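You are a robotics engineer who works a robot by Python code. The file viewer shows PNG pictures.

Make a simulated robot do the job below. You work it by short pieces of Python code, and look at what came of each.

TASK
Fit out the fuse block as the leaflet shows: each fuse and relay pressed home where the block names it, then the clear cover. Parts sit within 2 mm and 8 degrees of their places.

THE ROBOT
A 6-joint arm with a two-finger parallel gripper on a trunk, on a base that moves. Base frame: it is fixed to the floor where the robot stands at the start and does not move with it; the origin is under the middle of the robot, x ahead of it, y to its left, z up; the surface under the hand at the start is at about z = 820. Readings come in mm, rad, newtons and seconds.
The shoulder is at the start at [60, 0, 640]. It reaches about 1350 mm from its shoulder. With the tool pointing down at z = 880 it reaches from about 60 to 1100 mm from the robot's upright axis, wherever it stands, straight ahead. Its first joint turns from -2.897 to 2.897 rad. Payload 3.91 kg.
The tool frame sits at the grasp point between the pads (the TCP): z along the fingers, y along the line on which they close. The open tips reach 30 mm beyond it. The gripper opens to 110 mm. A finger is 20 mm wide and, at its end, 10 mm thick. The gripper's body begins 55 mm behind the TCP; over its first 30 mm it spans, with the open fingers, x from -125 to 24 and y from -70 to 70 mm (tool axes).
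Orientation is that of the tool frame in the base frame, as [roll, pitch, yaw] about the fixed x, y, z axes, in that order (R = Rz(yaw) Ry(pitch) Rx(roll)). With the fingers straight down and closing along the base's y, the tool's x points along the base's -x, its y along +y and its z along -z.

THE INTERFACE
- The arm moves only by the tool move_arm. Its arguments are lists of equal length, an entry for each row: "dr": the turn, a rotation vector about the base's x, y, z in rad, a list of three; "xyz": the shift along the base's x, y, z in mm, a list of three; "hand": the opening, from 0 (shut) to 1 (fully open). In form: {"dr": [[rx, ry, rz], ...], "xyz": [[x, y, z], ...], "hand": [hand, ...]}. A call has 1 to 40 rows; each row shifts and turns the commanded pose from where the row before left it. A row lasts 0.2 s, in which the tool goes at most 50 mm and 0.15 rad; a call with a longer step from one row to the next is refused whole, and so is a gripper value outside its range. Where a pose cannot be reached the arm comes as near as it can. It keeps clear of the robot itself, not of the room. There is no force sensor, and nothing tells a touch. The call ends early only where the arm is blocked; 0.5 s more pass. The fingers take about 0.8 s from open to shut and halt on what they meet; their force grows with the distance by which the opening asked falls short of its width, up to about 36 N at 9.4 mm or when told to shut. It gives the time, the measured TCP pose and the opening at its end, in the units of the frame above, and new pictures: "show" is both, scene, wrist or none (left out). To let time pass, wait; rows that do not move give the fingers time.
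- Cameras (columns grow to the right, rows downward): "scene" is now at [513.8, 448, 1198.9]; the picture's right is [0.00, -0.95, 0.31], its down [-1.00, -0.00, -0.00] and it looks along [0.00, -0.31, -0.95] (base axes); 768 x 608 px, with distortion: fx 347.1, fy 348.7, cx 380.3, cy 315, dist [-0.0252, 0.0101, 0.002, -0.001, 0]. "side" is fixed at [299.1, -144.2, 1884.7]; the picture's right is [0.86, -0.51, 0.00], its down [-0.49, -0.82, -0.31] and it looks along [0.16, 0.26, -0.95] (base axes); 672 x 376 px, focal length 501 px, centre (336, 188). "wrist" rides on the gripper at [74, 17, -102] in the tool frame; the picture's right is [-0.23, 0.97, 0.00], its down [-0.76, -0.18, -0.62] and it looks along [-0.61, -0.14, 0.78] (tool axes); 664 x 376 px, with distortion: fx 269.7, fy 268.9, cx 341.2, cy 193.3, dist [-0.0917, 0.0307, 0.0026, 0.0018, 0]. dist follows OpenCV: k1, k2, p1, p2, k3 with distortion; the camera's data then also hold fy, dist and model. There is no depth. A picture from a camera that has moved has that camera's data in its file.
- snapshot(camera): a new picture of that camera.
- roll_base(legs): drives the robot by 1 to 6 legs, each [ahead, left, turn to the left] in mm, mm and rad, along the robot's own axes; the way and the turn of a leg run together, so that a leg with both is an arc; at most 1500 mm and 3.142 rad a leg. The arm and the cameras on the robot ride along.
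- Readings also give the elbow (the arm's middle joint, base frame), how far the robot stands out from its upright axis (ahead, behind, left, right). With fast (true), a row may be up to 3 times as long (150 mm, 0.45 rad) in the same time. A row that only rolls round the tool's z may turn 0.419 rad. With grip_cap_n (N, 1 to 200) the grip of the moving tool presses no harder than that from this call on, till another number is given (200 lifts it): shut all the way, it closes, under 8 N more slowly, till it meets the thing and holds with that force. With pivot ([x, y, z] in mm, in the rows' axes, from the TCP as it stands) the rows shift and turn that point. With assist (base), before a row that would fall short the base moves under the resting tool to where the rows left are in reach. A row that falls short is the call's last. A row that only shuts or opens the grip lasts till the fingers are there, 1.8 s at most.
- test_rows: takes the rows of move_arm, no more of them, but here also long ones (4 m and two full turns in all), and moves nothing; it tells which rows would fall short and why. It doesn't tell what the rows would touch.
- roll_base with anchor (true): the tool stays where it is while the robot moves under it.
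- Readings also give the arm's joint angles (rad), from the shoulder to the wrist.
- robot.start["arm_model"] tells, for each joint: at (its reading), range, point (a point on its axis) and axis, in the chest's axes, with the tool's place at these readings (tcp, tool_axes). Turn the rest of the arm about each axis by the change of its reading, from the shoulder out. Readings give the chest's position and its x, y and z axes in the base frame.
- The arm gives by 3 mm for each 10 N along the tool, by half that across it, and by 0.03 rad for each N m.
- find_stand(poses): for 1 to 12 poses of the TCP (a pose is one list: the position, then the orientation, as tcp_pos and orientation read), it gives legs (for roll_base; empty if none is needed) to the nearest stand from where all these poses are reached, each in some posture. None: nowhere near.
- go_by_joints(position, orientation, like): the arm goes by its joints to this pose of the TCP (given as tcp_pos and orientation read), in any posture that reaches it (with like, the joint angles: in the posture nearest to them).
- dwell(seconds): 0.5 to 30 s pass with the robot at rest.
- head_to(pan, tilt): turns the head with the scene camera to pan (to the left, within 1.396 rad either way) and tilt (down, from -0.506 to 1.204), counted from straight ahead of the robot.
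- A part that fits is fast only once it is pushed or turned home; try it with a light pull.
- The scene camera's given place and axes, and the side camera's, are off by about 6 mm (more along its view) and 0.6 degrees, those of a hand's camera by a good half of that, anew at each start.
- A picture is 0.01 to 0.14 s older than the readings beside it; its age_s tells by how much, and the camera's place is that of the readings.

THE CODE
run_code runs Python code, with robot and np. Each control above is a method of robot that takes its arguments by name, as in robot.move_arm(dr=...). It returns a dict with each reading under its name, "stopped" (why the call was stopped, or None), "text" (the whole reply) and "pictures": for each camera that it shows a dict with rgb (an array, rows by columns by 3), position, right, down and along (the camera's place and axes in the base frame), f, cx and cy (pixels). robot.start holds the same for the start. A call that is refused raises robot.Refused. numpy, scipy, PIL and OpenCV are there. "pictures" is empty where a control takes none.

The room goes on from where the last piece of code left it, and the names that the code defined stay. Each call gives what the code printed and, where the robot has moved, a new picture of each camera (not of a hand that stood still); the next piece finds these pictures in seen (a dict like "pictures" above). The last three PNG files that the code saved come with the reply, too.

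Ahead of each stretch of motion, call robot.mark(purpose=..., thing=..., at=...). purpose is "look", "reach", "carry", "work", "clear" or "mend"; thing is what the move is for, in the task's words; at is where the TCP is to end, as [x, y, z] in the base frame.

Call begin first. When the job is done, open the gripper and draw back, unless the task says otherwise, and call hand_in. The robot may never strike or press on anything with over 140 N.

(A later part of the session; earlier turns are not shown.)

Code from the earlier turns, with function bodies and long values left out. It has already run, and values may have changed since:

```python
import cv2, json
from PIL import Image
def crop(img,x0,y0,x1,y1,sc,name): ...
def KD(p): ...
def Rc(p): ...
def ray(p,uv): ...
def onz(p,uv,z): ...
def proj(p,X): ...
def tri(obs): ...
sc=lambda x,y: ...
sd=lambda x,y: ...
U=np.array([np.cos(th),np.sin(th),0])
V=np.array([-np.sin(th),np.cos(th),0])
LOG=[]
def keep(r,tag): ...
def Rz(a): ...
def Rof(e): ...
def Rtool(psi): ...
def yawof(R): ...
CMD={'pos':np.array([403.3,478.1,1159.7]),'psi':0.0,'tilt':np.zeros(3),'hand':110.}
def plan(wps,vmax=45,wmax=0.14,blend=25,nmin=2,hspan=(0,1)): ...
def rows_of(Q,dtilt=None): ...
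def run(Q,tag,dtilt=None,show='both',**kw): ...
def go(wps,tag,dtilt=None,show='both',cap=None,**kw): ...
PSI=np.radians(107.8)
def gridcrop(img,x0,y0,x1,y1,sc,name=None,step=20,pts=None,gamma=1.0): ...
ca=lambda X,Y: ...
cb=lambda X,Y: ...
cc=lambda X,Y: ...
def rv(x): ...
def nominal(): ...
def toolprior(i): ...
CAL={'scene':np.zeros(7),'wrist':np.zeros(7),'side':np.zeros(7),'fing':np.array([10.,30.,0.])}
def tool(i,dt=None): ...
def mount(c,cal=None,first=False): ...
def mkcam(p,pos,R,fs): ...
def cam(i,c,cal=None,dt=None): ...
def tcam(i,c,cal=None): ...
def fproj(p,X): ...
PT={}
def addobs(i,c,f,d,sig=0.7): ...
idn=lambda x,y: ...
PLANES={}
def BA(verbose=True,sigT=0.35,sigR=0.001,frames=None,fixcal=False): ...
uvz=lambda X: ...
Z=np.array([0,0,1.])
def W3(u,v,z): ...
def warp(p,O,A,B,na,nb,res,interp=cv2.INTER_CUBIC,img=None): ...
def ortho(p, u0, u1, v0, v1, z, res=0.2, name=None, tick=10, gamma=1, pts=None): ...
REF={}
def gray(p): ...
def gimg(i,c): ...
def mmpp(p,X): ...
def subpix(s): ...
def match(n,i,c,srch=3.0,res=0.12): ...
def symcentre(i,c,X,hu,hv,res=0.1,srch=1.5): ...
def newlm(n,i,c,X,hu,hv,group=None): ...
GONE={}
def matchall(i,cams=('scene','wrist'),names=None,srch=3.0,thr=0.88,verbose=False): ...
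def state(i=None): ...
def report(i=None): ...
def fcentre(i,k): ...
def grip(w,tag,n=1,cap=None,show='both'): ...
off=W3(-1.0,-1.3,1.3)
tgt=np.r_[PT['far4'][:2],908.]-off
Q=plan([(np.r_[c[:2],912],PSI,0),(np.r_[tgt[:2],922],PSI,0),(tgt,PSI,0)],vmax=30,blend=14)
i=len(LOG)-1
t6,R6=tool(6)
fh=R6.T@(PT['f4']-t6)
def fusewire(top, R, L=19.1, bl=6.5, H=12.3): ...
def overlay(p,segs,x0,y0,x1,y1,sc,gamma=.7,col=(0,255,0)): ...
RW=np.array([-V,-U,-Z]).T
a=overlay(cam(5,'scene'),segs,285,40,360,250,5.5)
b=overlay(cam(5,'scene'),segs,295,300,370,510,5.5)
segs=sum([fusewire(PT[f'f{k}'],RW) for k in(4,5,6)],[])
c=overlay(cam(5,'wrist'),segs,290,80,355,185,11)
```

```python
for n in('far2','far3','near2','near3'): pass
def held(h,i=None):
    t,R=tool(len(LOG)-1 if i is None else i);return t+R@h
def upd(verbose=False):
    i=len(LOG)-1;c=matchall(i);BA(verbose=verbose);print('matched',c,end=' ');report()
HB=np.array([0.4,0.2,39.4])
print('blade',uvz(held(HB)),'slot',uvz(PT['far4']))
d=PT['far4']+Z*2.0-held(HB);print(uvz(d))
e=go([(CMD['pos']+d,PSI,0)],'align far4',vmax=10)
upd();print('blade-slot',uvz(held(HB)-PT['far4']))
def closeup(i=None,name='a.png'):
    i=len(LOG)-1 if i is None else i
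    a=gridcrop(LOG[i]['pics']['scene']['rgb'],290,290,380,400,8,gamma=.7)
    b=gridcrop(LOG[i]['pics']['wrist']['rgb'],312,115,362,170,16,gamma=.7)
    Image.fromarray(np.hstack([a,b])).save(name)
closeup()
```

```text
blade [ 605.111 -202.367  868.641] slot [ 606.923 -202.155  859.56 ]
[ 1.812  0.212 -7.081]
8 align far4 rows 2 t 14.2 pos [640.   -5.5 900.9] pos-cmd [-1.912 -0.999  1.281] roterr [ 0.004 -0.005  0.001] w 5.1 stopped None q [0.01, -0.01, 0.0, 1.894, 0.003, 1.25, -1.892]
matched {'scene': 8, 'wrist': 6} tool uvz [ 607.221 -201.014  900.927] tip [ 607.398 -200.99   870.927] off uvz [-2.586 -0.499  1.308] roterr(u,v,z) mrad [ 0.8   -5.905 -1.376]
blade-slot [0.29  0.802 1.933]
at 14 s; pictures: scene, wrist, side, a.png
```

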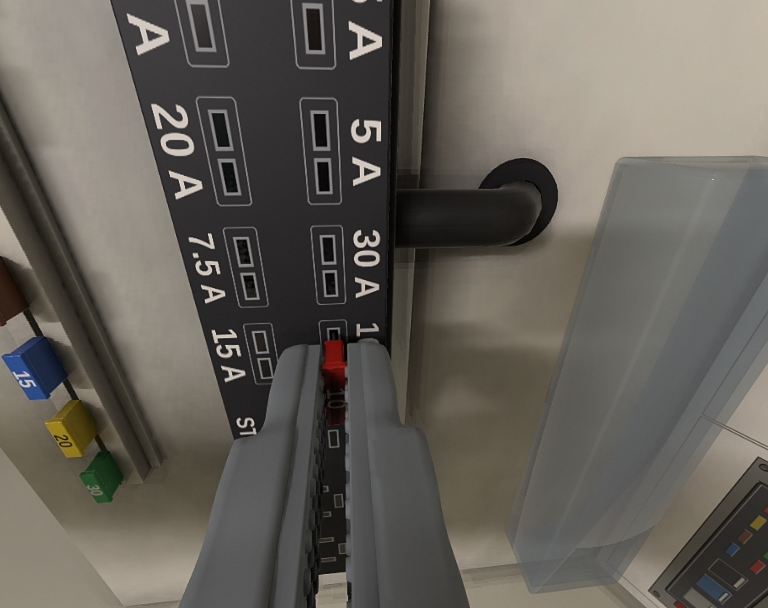

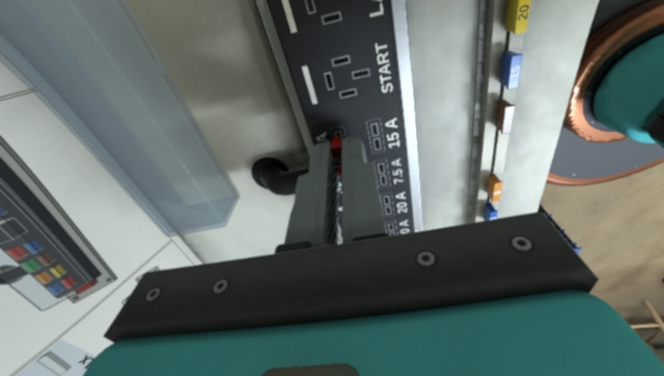

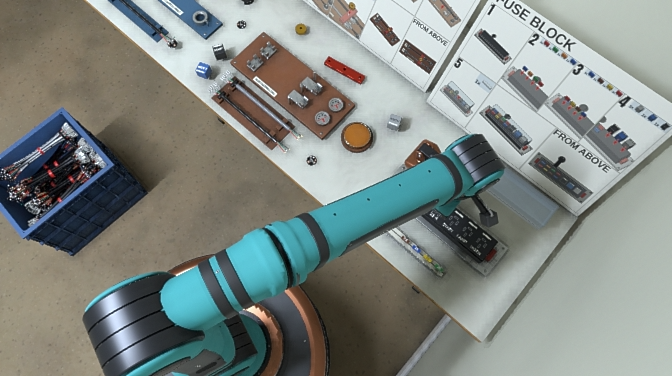

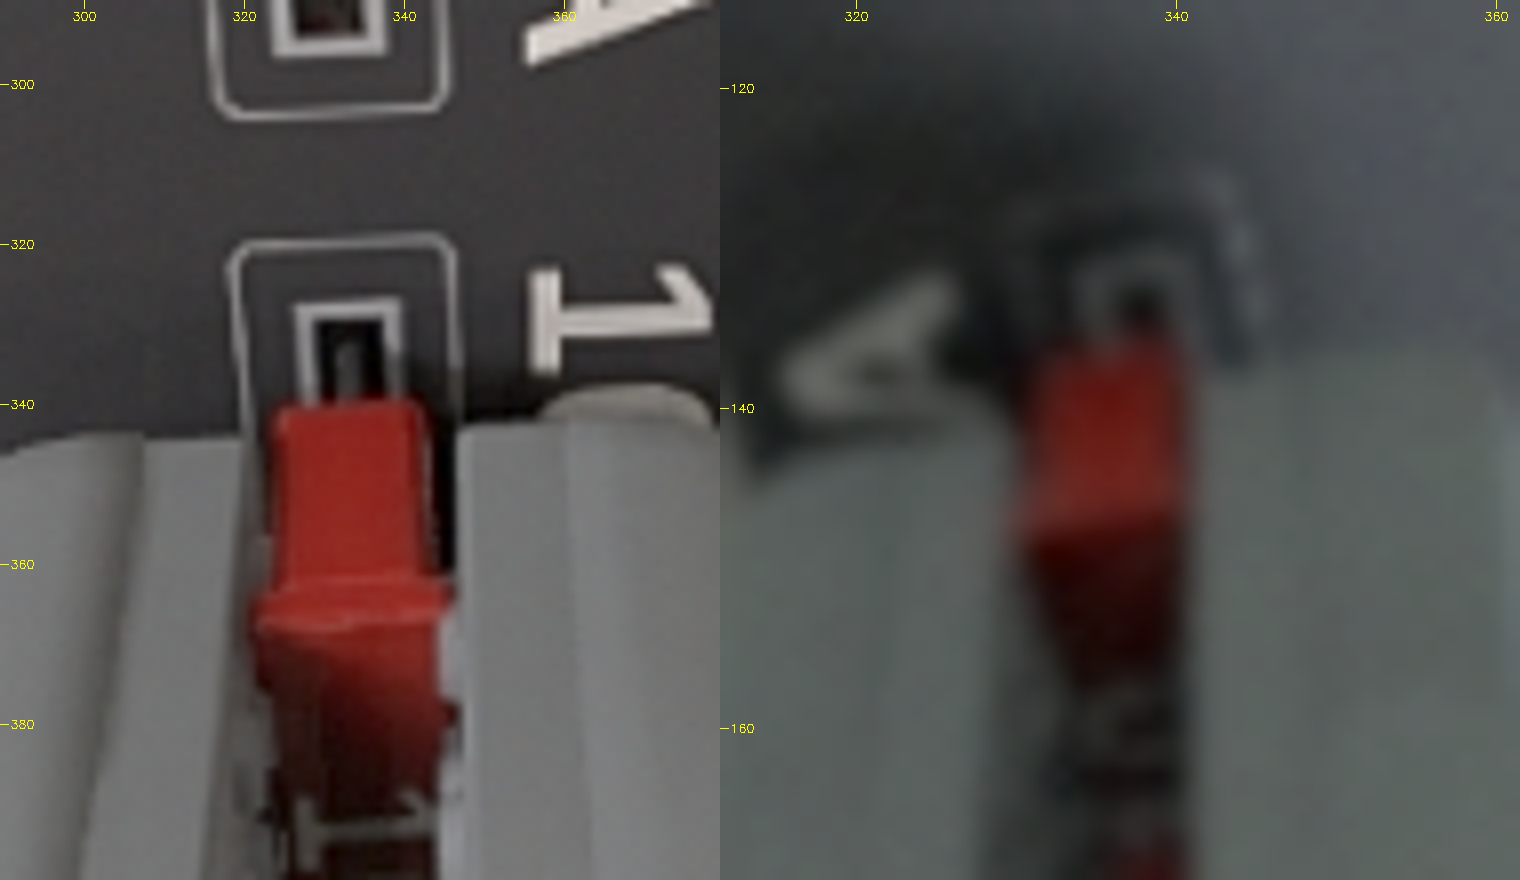

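```python
def steps(ds,tag,hand=None,**kw):
    c=np.r_[CMD['pos'],CMD['psi'],CMD['hand'] if hand is None else hand];Q=[c.copy()]
    for d in ds:
        c=c.copy();c[:3]+=W3(*d[:3]);Q.append(c)
    return run(np.array(Q),tag,**kw)
robot.mark(purpose='work',thing='red 10 A fuse',at=[round(x) for x in np.r_[PT['far4'][:2],892.]])
e=steps([(-0.2,-0.8,-0.5),(0,0,-1.0),(0,0,-1.5),(0,0,-1.5)],'enter far4')
upd();print('blade-slot',uvz(held(HB)-PT['far4']));closeup()
```

```text
9 enter far4 rows 4 t 15.0 pos [639.3  -6.7 900.4] pos-cmd [-2.666 -1.376  5.281] roterr [ 0.003 -0.003  0.001] w 5.1 stopped None q [0.012, -0.007, 0.0, 1.895, 0.003, 1.248, -1.894]
matched {'scene': 8, 'wrist': 7} tool uvz [ 607.217 -201.918  899.051] tip [ 607.342 -201.871  869.051] off uvz [-2.391 -0.603  3.931] roterr(u,v,z) mrad [ 1.573 -4.161 -0.883]
blade-slot [ 0.273 -0.075  0.014]
at 15 s; pictures: scene, wrist, side, a.png
```

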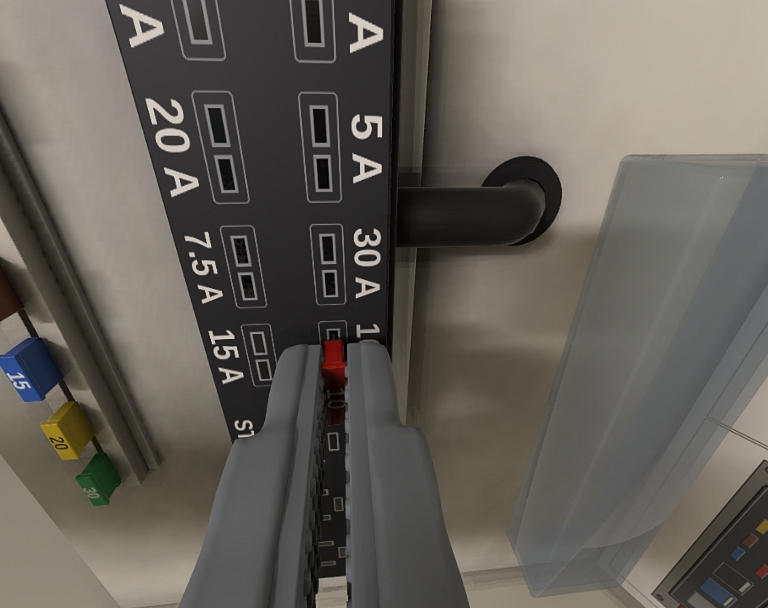

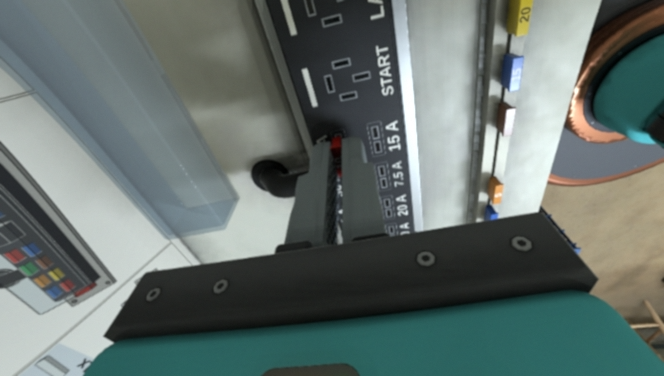

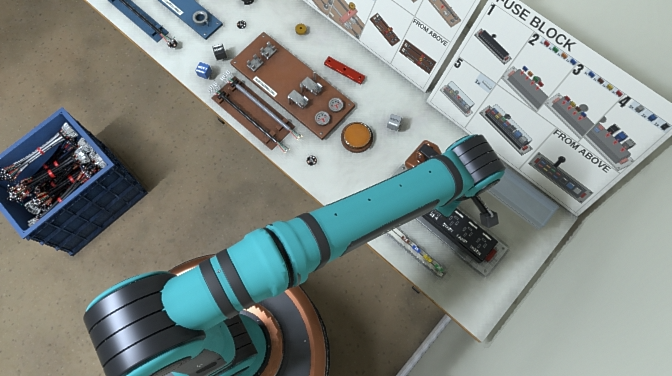

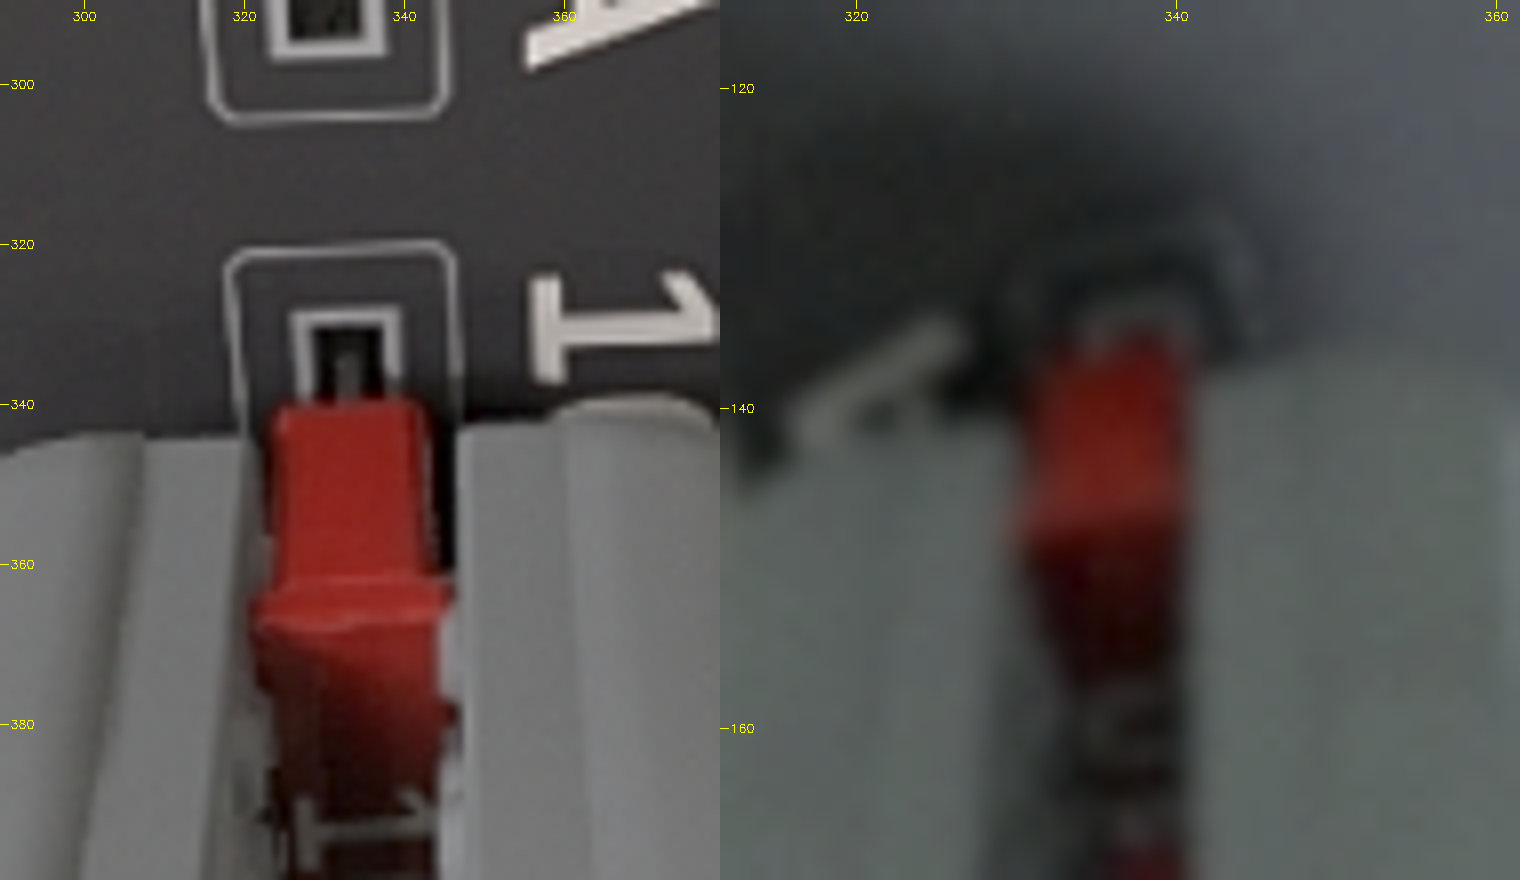

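```python
e=steps([(0,0,-1.5)]*4,'press far4')
upd();print('blade-slot',uvz(held(HB)-PT['far4']));closeup()
```

```text
10 press far4 rows 4 t 16.0 pos [639.1  -6.5 895.6] pos-cmd [-2.866 -1.176  6.481] roterr [ 0.003 -0.003  0.001] w 5.1 stopped None q [0.014, -0.005, 0.0, 1.899, 0.003, 1.243, -1.895]
matched {'scene': 7, 'wrist': 7} tool uvz [ 607.125 -201.84   896.297] tip [ 607.259 -201.767  866.297] off uvz [-2.482 -0.525  7.178] roterr(u,v,z) mrad [ 2.432 -4.451 -0.852]
blade-slot [ 0.249  0.034 -2.738]
at 16 s; pictures: scene, wrist, side, a.png
```

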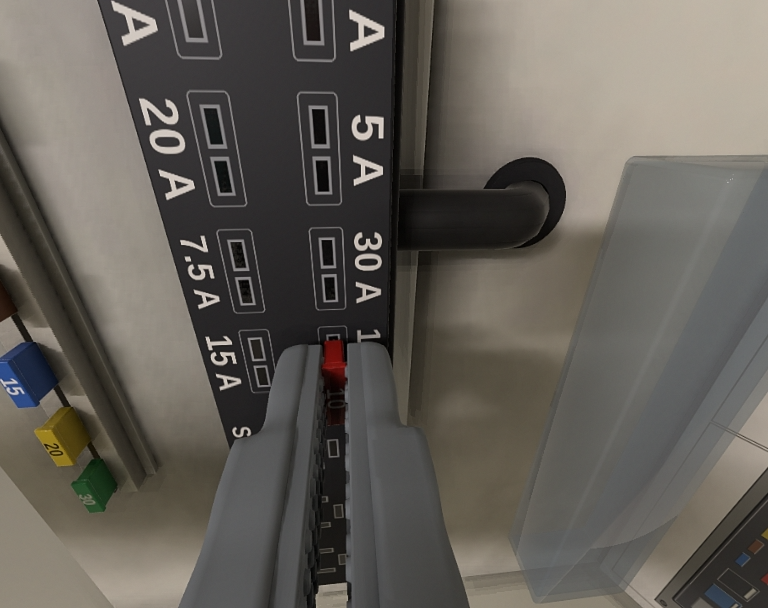

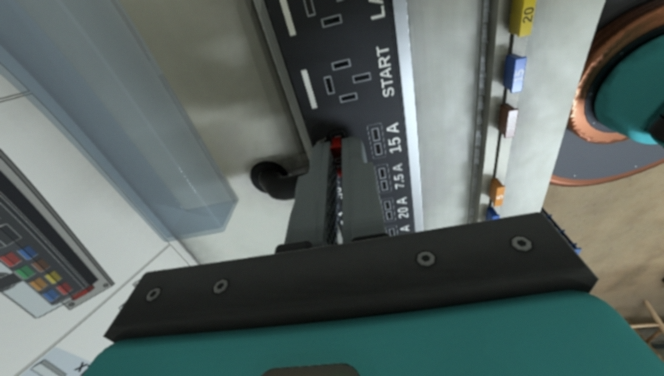

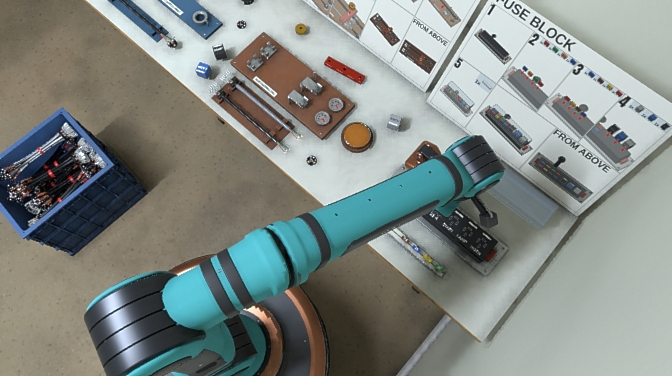

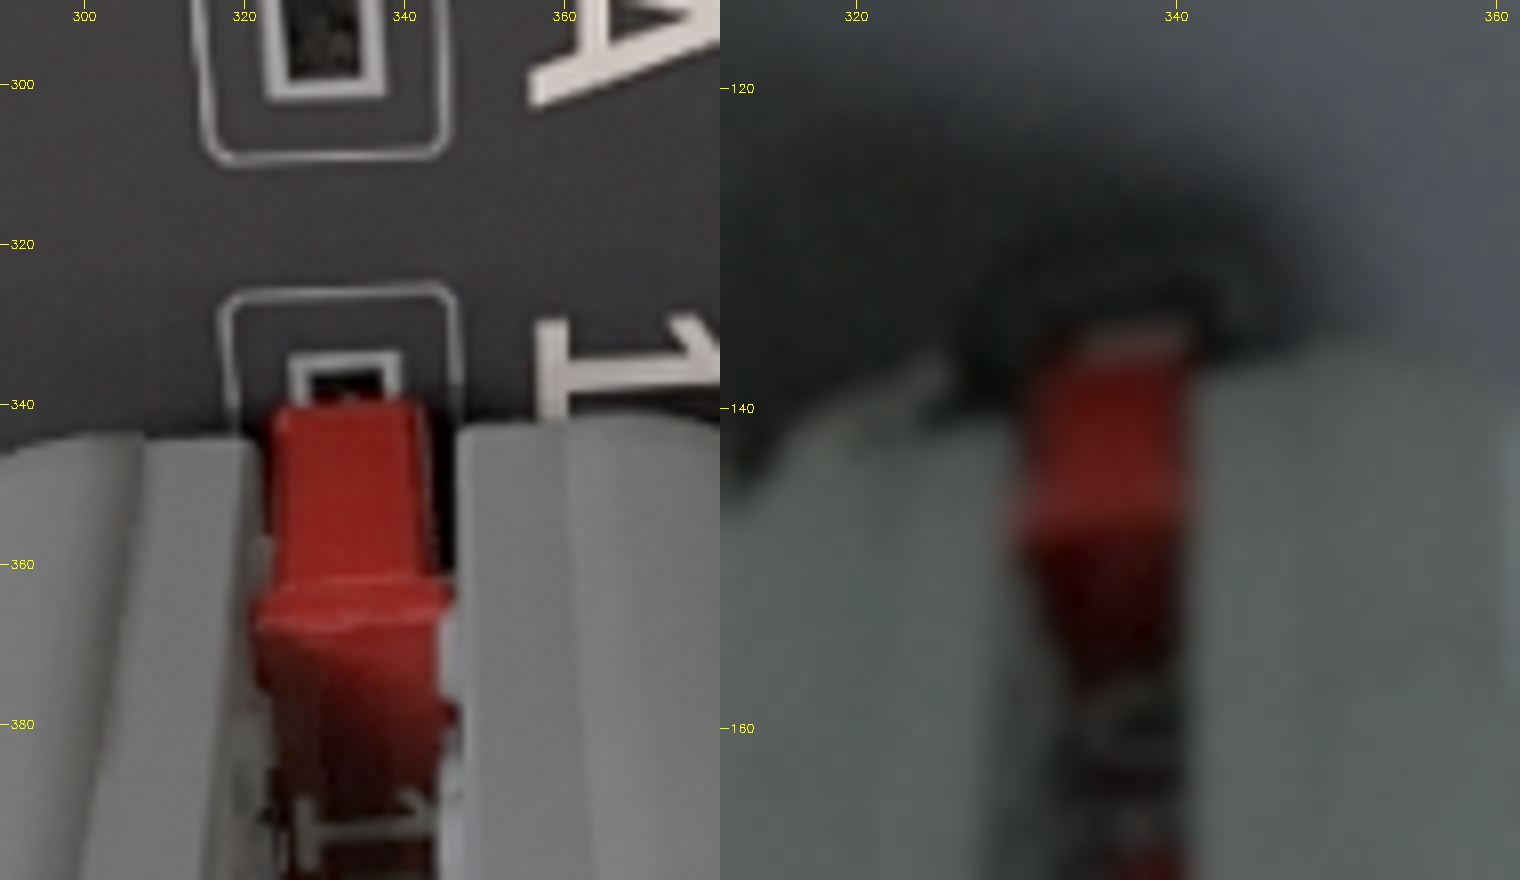

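```python
e=steps([(0,0,-2)]*4,'press far4 b')
upd();print('blade-slot',uvz(held(HB)-PT['far4']));closeup()
```

```text
11 press far4 b rows 4 t 17.0 pos [638.4  -7.1 893.1] pos-cmd [-3.566 -1.776 11.981] roterr [ 0.003 -0.003  0.001] w 5.1 stopped None q [0.012, -0.002, 0.0, 1.904, 0.003, 1.236, -1.895]
matched {'scene': 7, 'wrist': 7} tool uvz [ 606.93  -201.736  892.84 ] tip [ 607.063 -201.68   862.84 ] off uvz [-2.677 -0.421 11.72 ] roterr(u,v,z) mrad [ 1.868 -4.424 -1.014]
blade-slot [ 0.141  0.097 -6.222]
at 17 s; pictures: scene, wrist, side, a.png
```

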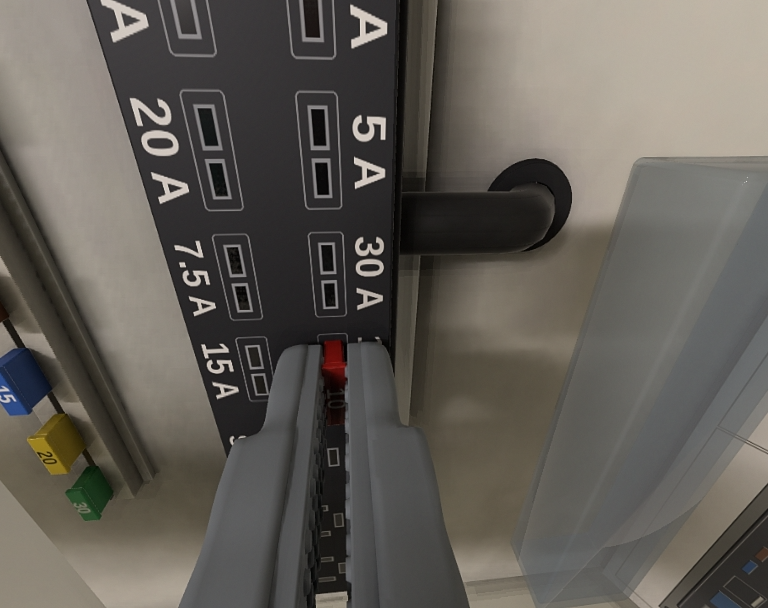

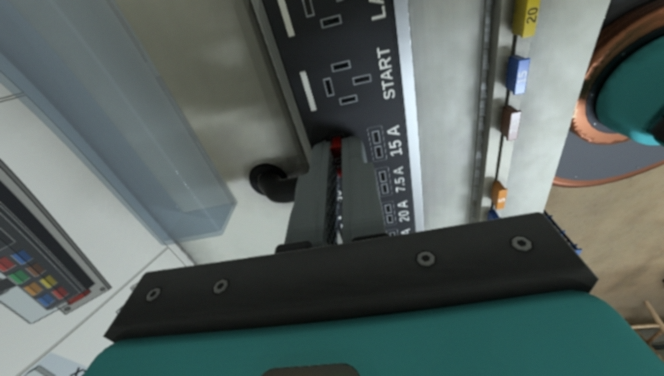

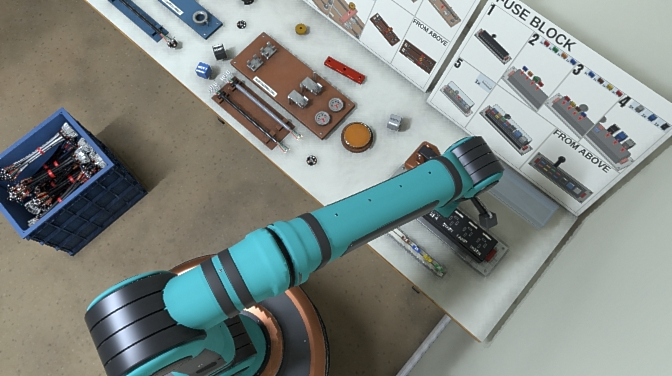

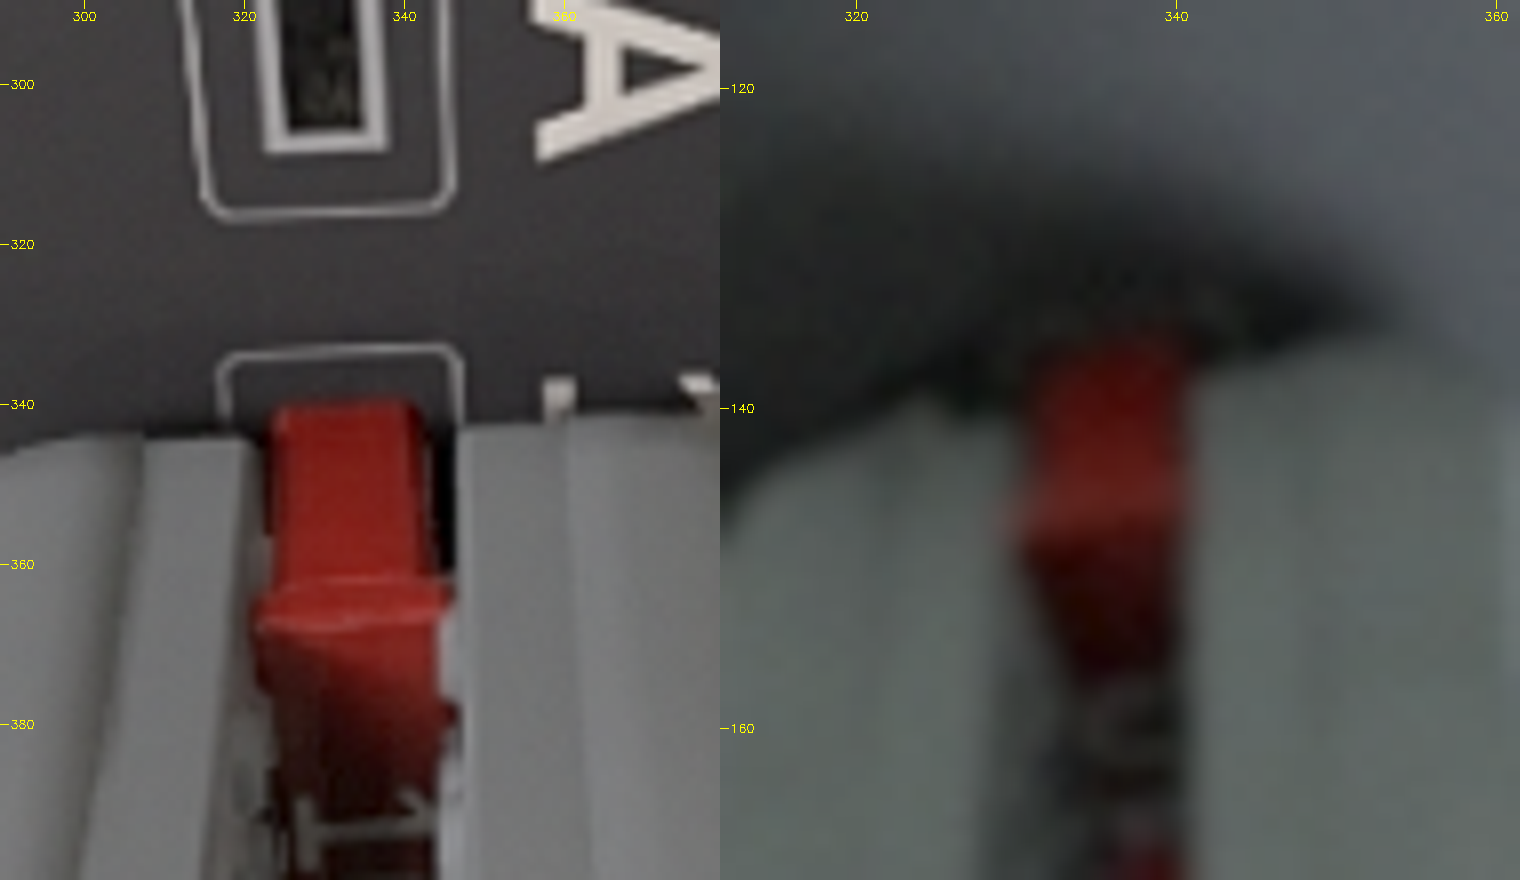

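```python
e=steps([(0,0,-1.5)]*2,'press far4 c')
upd();print('blade-slot',uvz(held(HB)-PT['far4']));closeup()
```

```text
12 press far4 c rows 2 t 17.7 pos [638.4  -7.2 893. ] pos-cmd [-3.566 -1.876 14.881] roterr [ 0.005 -0.007  0.001] w 5.1 stopped None q [0.014, -0.002, 0.0, 1.904, 0.007, 1.234, -1.897]
matched {'scene': 7, 'wrist': 7} tool uvz [ 606.731 -201.841  892.645] tip [ 606.943 -201.73   862.646] off uvz [-2.876 -0.526 14.526] roterr(u,v,z) mrad [ 3.699 -7.058 -0.833]
blade-slot [ 0.131  0.059 -6.403]
at 18 s; pictures: scene, wrist, side, a.png
```

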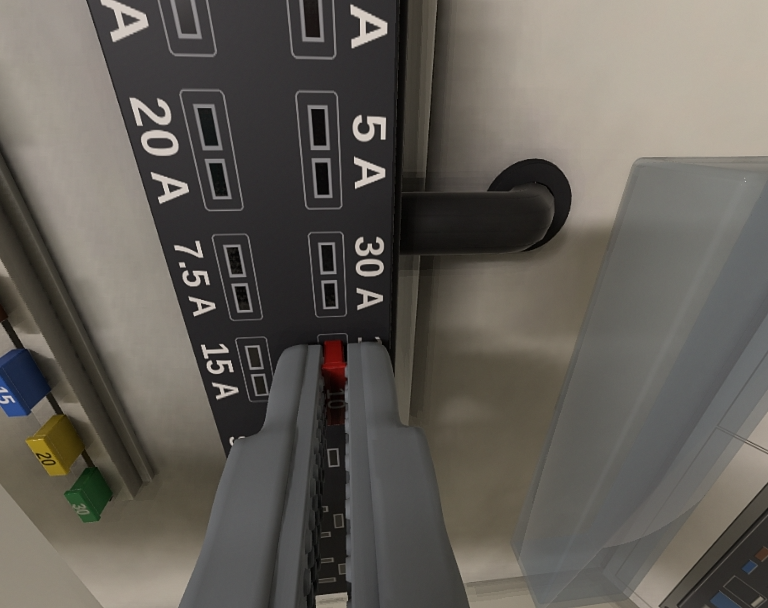

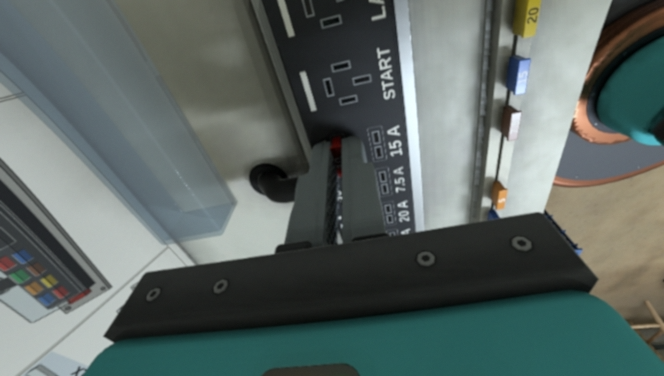

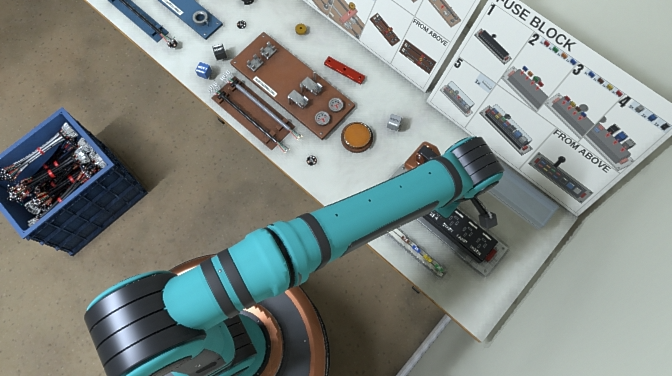

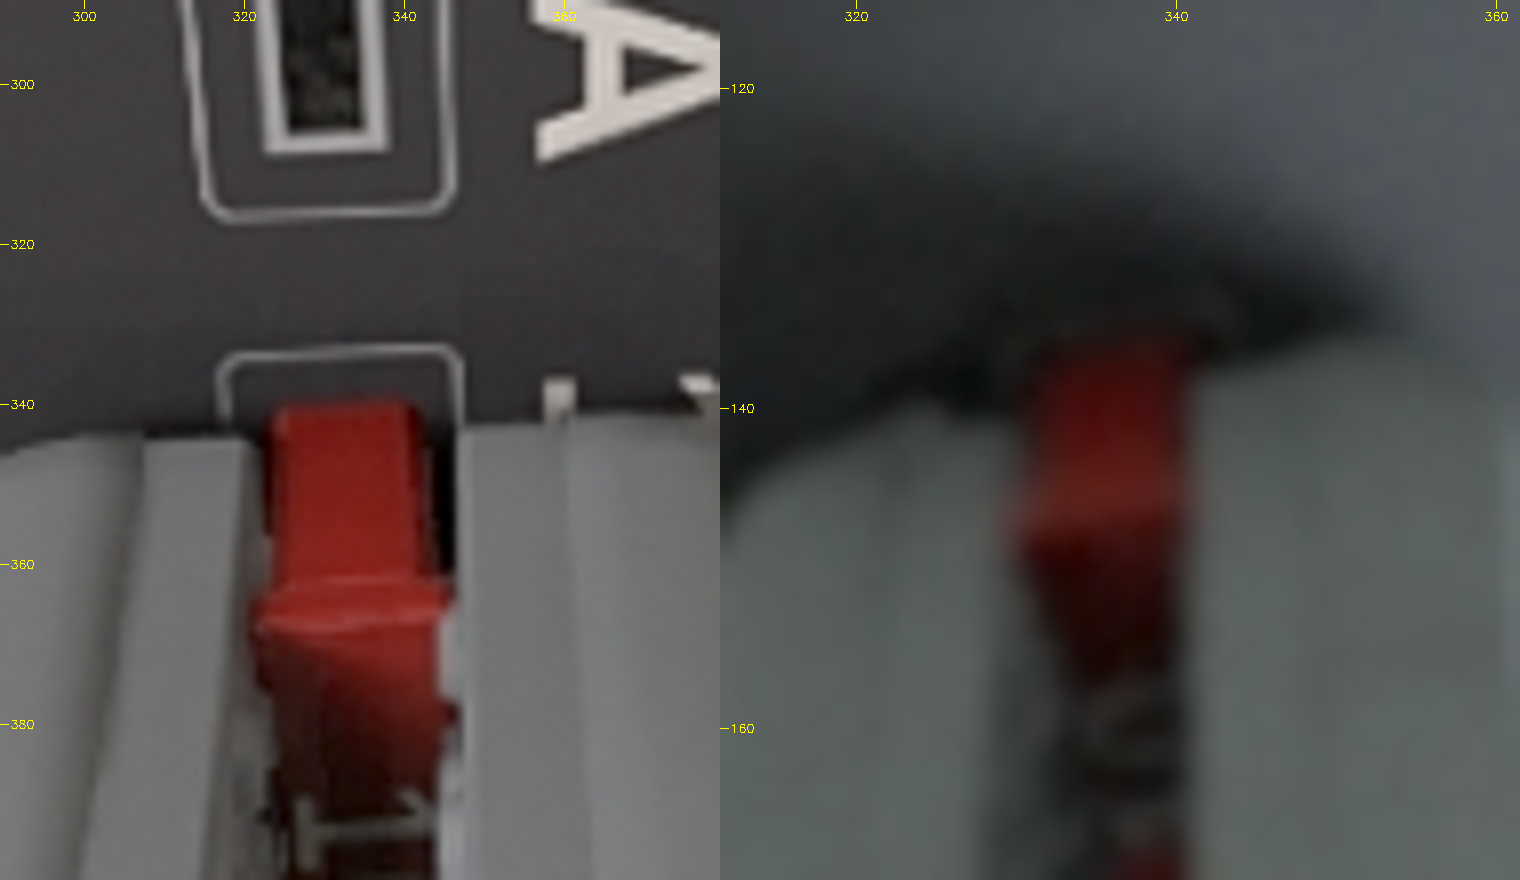

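```python
e=steps([(0,0,5),(0,0,6),(0,0,3.7)],'unload far4')
GONE['far4']=8
upd();print('blade-slot',uvz(held(HB)-PT['far4']))
```

```text
13 unload far4 rows 3 t 18.6 pos [638.6  -7.3 893.2] pos-cmd [-3.366 -1.976  0.381] roterr [0.006 0.003 0.   ] w 5.1 stopped None q [0.014, -0.003, 0.0, 1.902, 0.007, 1.243, -1.897]
matched {'scene': 7, 'wrist': 7} tool uvz [ 606.929 -201.944  892.877] tip [ 606.95  -201.75   862.877] off uvz [-2.679 -0.629  0.058] roterr(u,v,z) mrad [ 6.489 -0.723 -1.07 ]
blade-slot [ 0.084  0.048 -6.187]
at 19 s; pictures: scene, wrist, side
```

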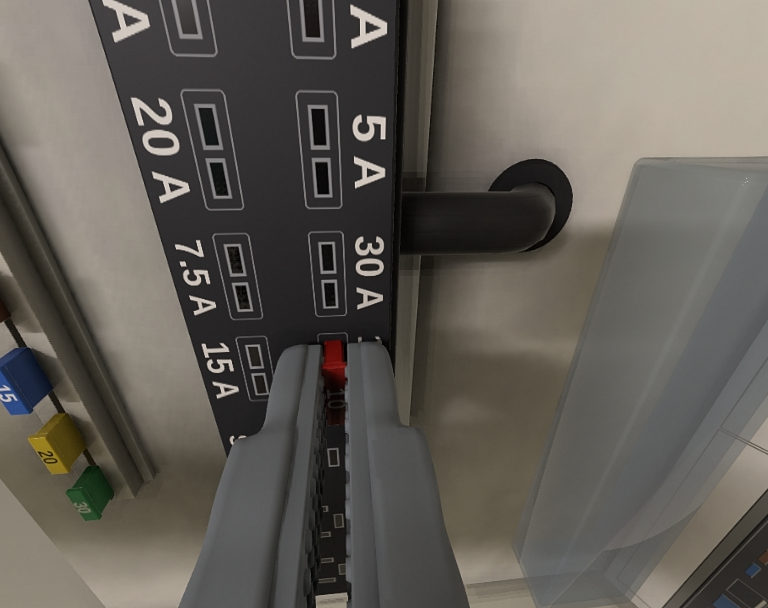

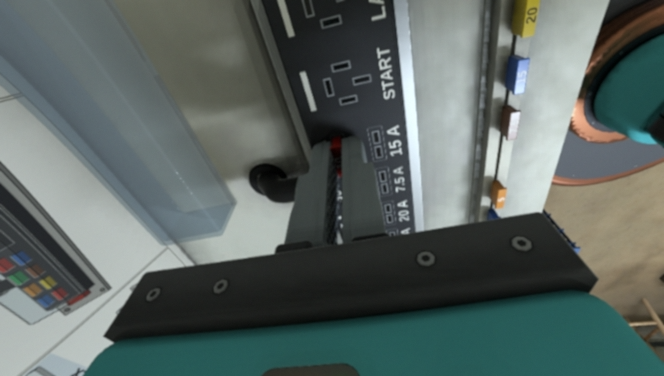

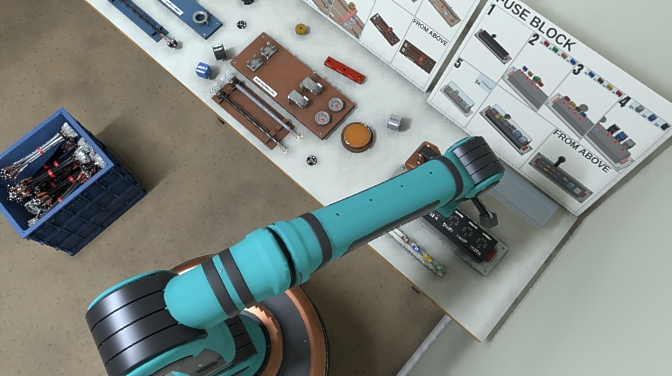

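```python
def sat(im):
    im=im.astype(np.float32);return (im.max(-1)-im.min(-1))/(im.max(-1)+25)
def edge(prof,lo,hi,sign):
    g=np.gradient(cv2.GaussianBlur(prof.reshape(1,-1).astype(np.float32),(0,0),2).ravel())*sign
    j=lo+np.argmax(g[lo:hi]);return j+(g[j-1]-g[j+1])/(2*(g[j-1]-2*g[j]+g[j+1])-1e-12)
def fusecentre(i,k):
    p=cam(i,'scene');X=PT[f'f{k}'];res=.05
    im,_=warp(p,X,-V,-U,561,201,res);f=im.astype(np.float32)
    col=f[70:131,420:450].reshape(-1,3).mean(0);d=np.linalg.norm(f/(f.sum(-1,keepdims=True)+20)-col/(col.sum()+20),axis=-1)
    pv=np.r_[d[55:70],d[131:146]].mean(0);ev=(edge(pv,440,500,1)-280)*res
    pu=d[:,400:450].mean(1);e0=(edge(pu,20,60,-1)-100)*res;e1=(edge(pu,140,180,1)-100)*res
    return -(e0+e1)/2,-(ev-9.5),e1-e0
for k,fr in((1,(3,)),(2,(3,4,5)),(3,(3,4,5)),(4,(3,4,5)),(5,(3,4,5)),(6,(3,4)),(7,(3,4)),(8,(3,4))):
    print(k,[np.round(fusecentre(i,k),2) for i in fr])
def inhand(i):
    im=LOG[i]['pics']['scene']['rgb'];s=sat(im)
    big=cv2.resize(s,None,fx=4,fy=4,interpolation=cv2.INTER_CUBIC)
    pr=np.r_[big[:,326*4:330*4].T,big[:,336*4:340*4].T].mean(0);rb=(edge(pr,332*4,350*4,1)+.5)/4-.5
    r0=int((rb+3)*4);pc=big[r0:r0+32].mean(0);c0=(edge(pc,318*4,329*4,1)+.5)/4-.5;c1=(edge(pc,338*4,348*4,-1)+.5)/4-.5
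    return rb,(c0+c1)/2,c1-c0
print([np.round(inhand(i),2) for i in (6,7,8,9,12)])
OFFR=W3(-1.0,-1.2,1.3)
def to_rack(k,what,wopen=11):
    robot.mark(purpose='clear',thing=LASTTHING,at=[round(x) for x in CMD['pos']+Z*20])
    grip(wopen,'open',show='none')
    X=PT[f'f{k}'];tgt=X+Z*(30+5)-OFFR
    robot.mark(purpose='reach',thing=what,at=[round(x) for x in X+Z*21])
    c=CMD['pos'].copy()
    Q=plan([(np.r_[c[:2],916],PSI,wopen),(np.r_[tgt[:2],914],PSI,16),(tgt,PSI,16)],vmax=32,blend=12)
    run(Q,f'hover f{k}');upd()
    print('tip-fuse',uvz(held(np.array([0,0,30.]))-PT[f'f{k}']),'centre corr',np.round(fusecentre(len(LOG)-1,k),2))
LASTTHING='red 10 A fuse'
to_rack(8,'green 30 A fuse')
```

```text
1 [array([-0.05,  0.06,  5.92])]
2 [array([0.22, 0.05, 6.18]), array([ 0.05, -0.11,  6.08]), array([ 0.04, -0.07,  6.02])]
3 [array([ 0.3 , -0.59,  6.39]), array([ 0.09, -0.14,  6.13]), array([ 0.04, -0.11,  6.01])]
4 [array([ 0.23, -0.2 ,  5.66]), array([0.05, 0.01, 5.8 ]), array([0.1 , 0.19, 5.9 ])]
5 [array([ 0.23, -0.17,  5.61]), array([0.23, 0.15, 5.78]), array([ 0.17, -0.36,  5.58])]
6 [array([ 0.1 , -0.12,  5.38]), array([ 0.09, -0.65,  5.65])]
7 [array([ 0.88, -1.45,  6.09]), array([ 0.1 , -1.02,  5.1 ])]
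8 [array([0.07, 0.09, 5.43]), array([0.06, 0.72, 5.43])]
[array([340.41, 333.4 ,  17.62]), array([339.69, 334.34,  20.83]), array([338.96, 333.56,  21.39]), array([338.87, 333.45,  21.54]), array([339.38, 332.61,  19.88])]
14 open rows 1 t 19.3 pos [639.5  -7.9 893.2] pos-cmd [-2.466 -2.576  0.381] roterr [-0.003 -0.     0.001] w 11.0 stopped None q [0.012, -0.005, 0.0, 1.902, -0.002, 1.241, -1.892]
15 hover f8 rows 8 t 21.3 pos [ 560.7 -111.5  880.6] pos-cmd [-1.943 -1.772  2.934] roterr [-0.003 -0.     0.001] w 16.0 stopped None q [0.22, -0.11, 0.0, 2.037, -0.002, 1.211, -2.1]
matched {'scene': 9, 'wrist': 10} tool uvz [ 499.875 -278.153  879.522] tip [ 499.851 -278.202  849.522] off uvz [-2.291 -1.68   1.856] roterr(u,v,z) mrad [-1.607  0.776 -1.425]
tip-fuse [-1.357 -0.576  5.461] centre corr [ 0.05 -0.29  5.82]
at 21 s; pictures: scene, wrist, side
```

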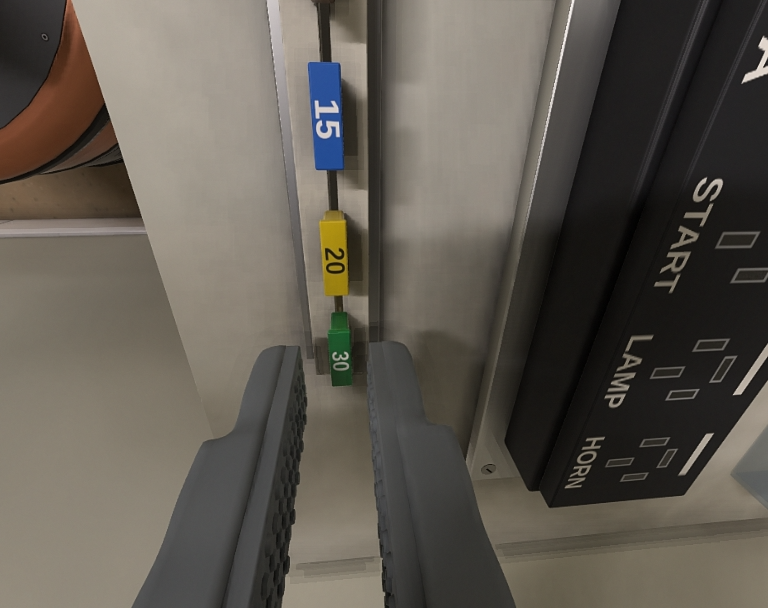

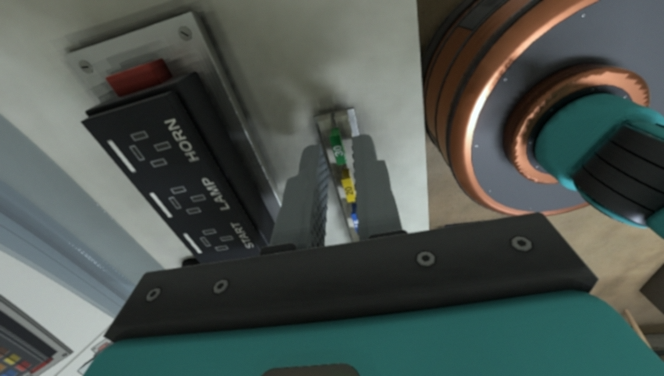

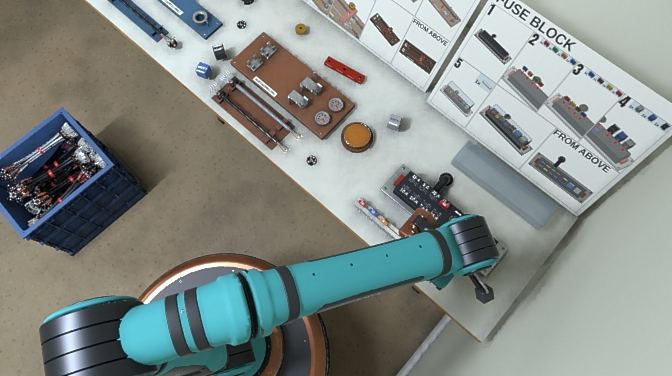

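```python
OFFB=W3(-2.7,-0.9,1.3)
TIP=np.array([0,0,30.])
def take(k,slot,what):
    global HB,LASTTHING
    i=len(LOG)-1;du,dv,_=fusecentre(i,k);du=np.clip(du,-.2,.3);dv=np.clip(dv,-.5,.3)
    corr=U*du+V*dv
    d=PT[f'f{k}']+corr-Z*9-held(TIP)
    go([(CMD['pos']+d,PSI,12.5)],f'at f{k}',vmax=14);upd()
    er=uvz(held(TIP)-(PT[f'f{k}']+corr-Z*9));print('grasp err',er)
    if abs(er[0])>1.3 or abs(er[1])>2 or abs(er[2])>1: print('NOT GRIPPING');return False
    e=grip(0,f'shut f{k}');GONE[f'f{k}']=len(LOG)-1;upd()
    t,R=tool(len(LOG)-1);fh=R.T@(PT[f'f{k}']+corr-t);print('top in hand',fh,'edge',np.round(inhand(len(LOG)-1),2))
    if not 4.3<e['w']<6.2: print('BAD WIDTH');return False
    HB=np.array([fh[0],0.2,fh[2]+18.5]);LASTTHING=what
    tgt=PT[slot]+Z*(HB[2]+6)+V*HB[0]+U*0.1-OFFB
    robot.mark(purpose='carry',thing=what,at=[round(x) for x in PT[slot]+Z*33])
    c=CMD['pos'].copy()
    run(plan([(np.r_[c[:2],916],PSI,0),(np.r_[tgt[:2],922],PSI,0),(tgt,PSI,0)],vmax=32,blend=12),'over '+slot);upd()
    print('blade-slot',uvz(held(HB)-PT[slot]),'edge',np.round(inhand(len(LOG)-1),2));closeup();return True
take(8,'far3','green 30 A fuse')
```

```text
16 at f8 rows 3 t 22.6 pos [ 562.2 -110.6  865.5] pos-cmd [-1.698 -1.579  2.295] roterr [-0.001 -0.005 -0.001] w 13.1 stopped None q [0.218, -0.099, 0.0, 2.056, 0.002, 1.18, -2.1]
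matched {'scene': 6, 'wrist': 7} tool uvz [ 502.073 -277.607  864.717] tip [ 502.22  -277.656  834.717] off uvz [-1.504 -1.425  1.512] roterr(u,v,z) mrad [-1.638 -4.917 -1.475]
grasp err [ 1.     0.215 -0.432]
17 shut f8 rows 1 t 23.2 pos [ 563.1 -110.9  864.8] pos-cmd [-0.798 -1.879  1.595] roterr [ 0.    -0.004 -0.001] w 4.8 stopped None q [0.218, -0.099, 0.0, 2.054, 0.002, 1.18, -2.1]
matched {'scene': 5, 'wrist': 7} tool uvz [ 501.88  -278.136  864.749] tip [ 501.983 -278.154  834.75 ] off uvz [-1.697 -1.953  1.545] roterr(u,v,z) mrad [-0.599 -3.419 -1.329]
top in hand [-0.277  0.714 20.638] edge [340.8  332.47  17.94]
18 over far3 rows 9 t 25.7 pos [633.1  20.3 905. ] pos-cmd [-0.489  0.063  1.4  ] roterr [ 0.    -0.004 -0.001] w 4.7 stopped None q [-0.035, -0.021, 0.0, 1.901, 0.0, 1.257, -1.847]
matched {'scene': 11, 'wrist': 7} tool uvz [ 608.256 -174.517  904.154] tip [ 608.371 -174.539  874.154] off uvz [-1.189 -0.101  0.554] roterr(u,v,z) mrad [-0.738 -3.828 -1.058]
blade-slot [1.55  0.773 5.262] edge [341.42 332.31  18.96]
at 26 s; pictures: scene, wrist, side, a.png
```

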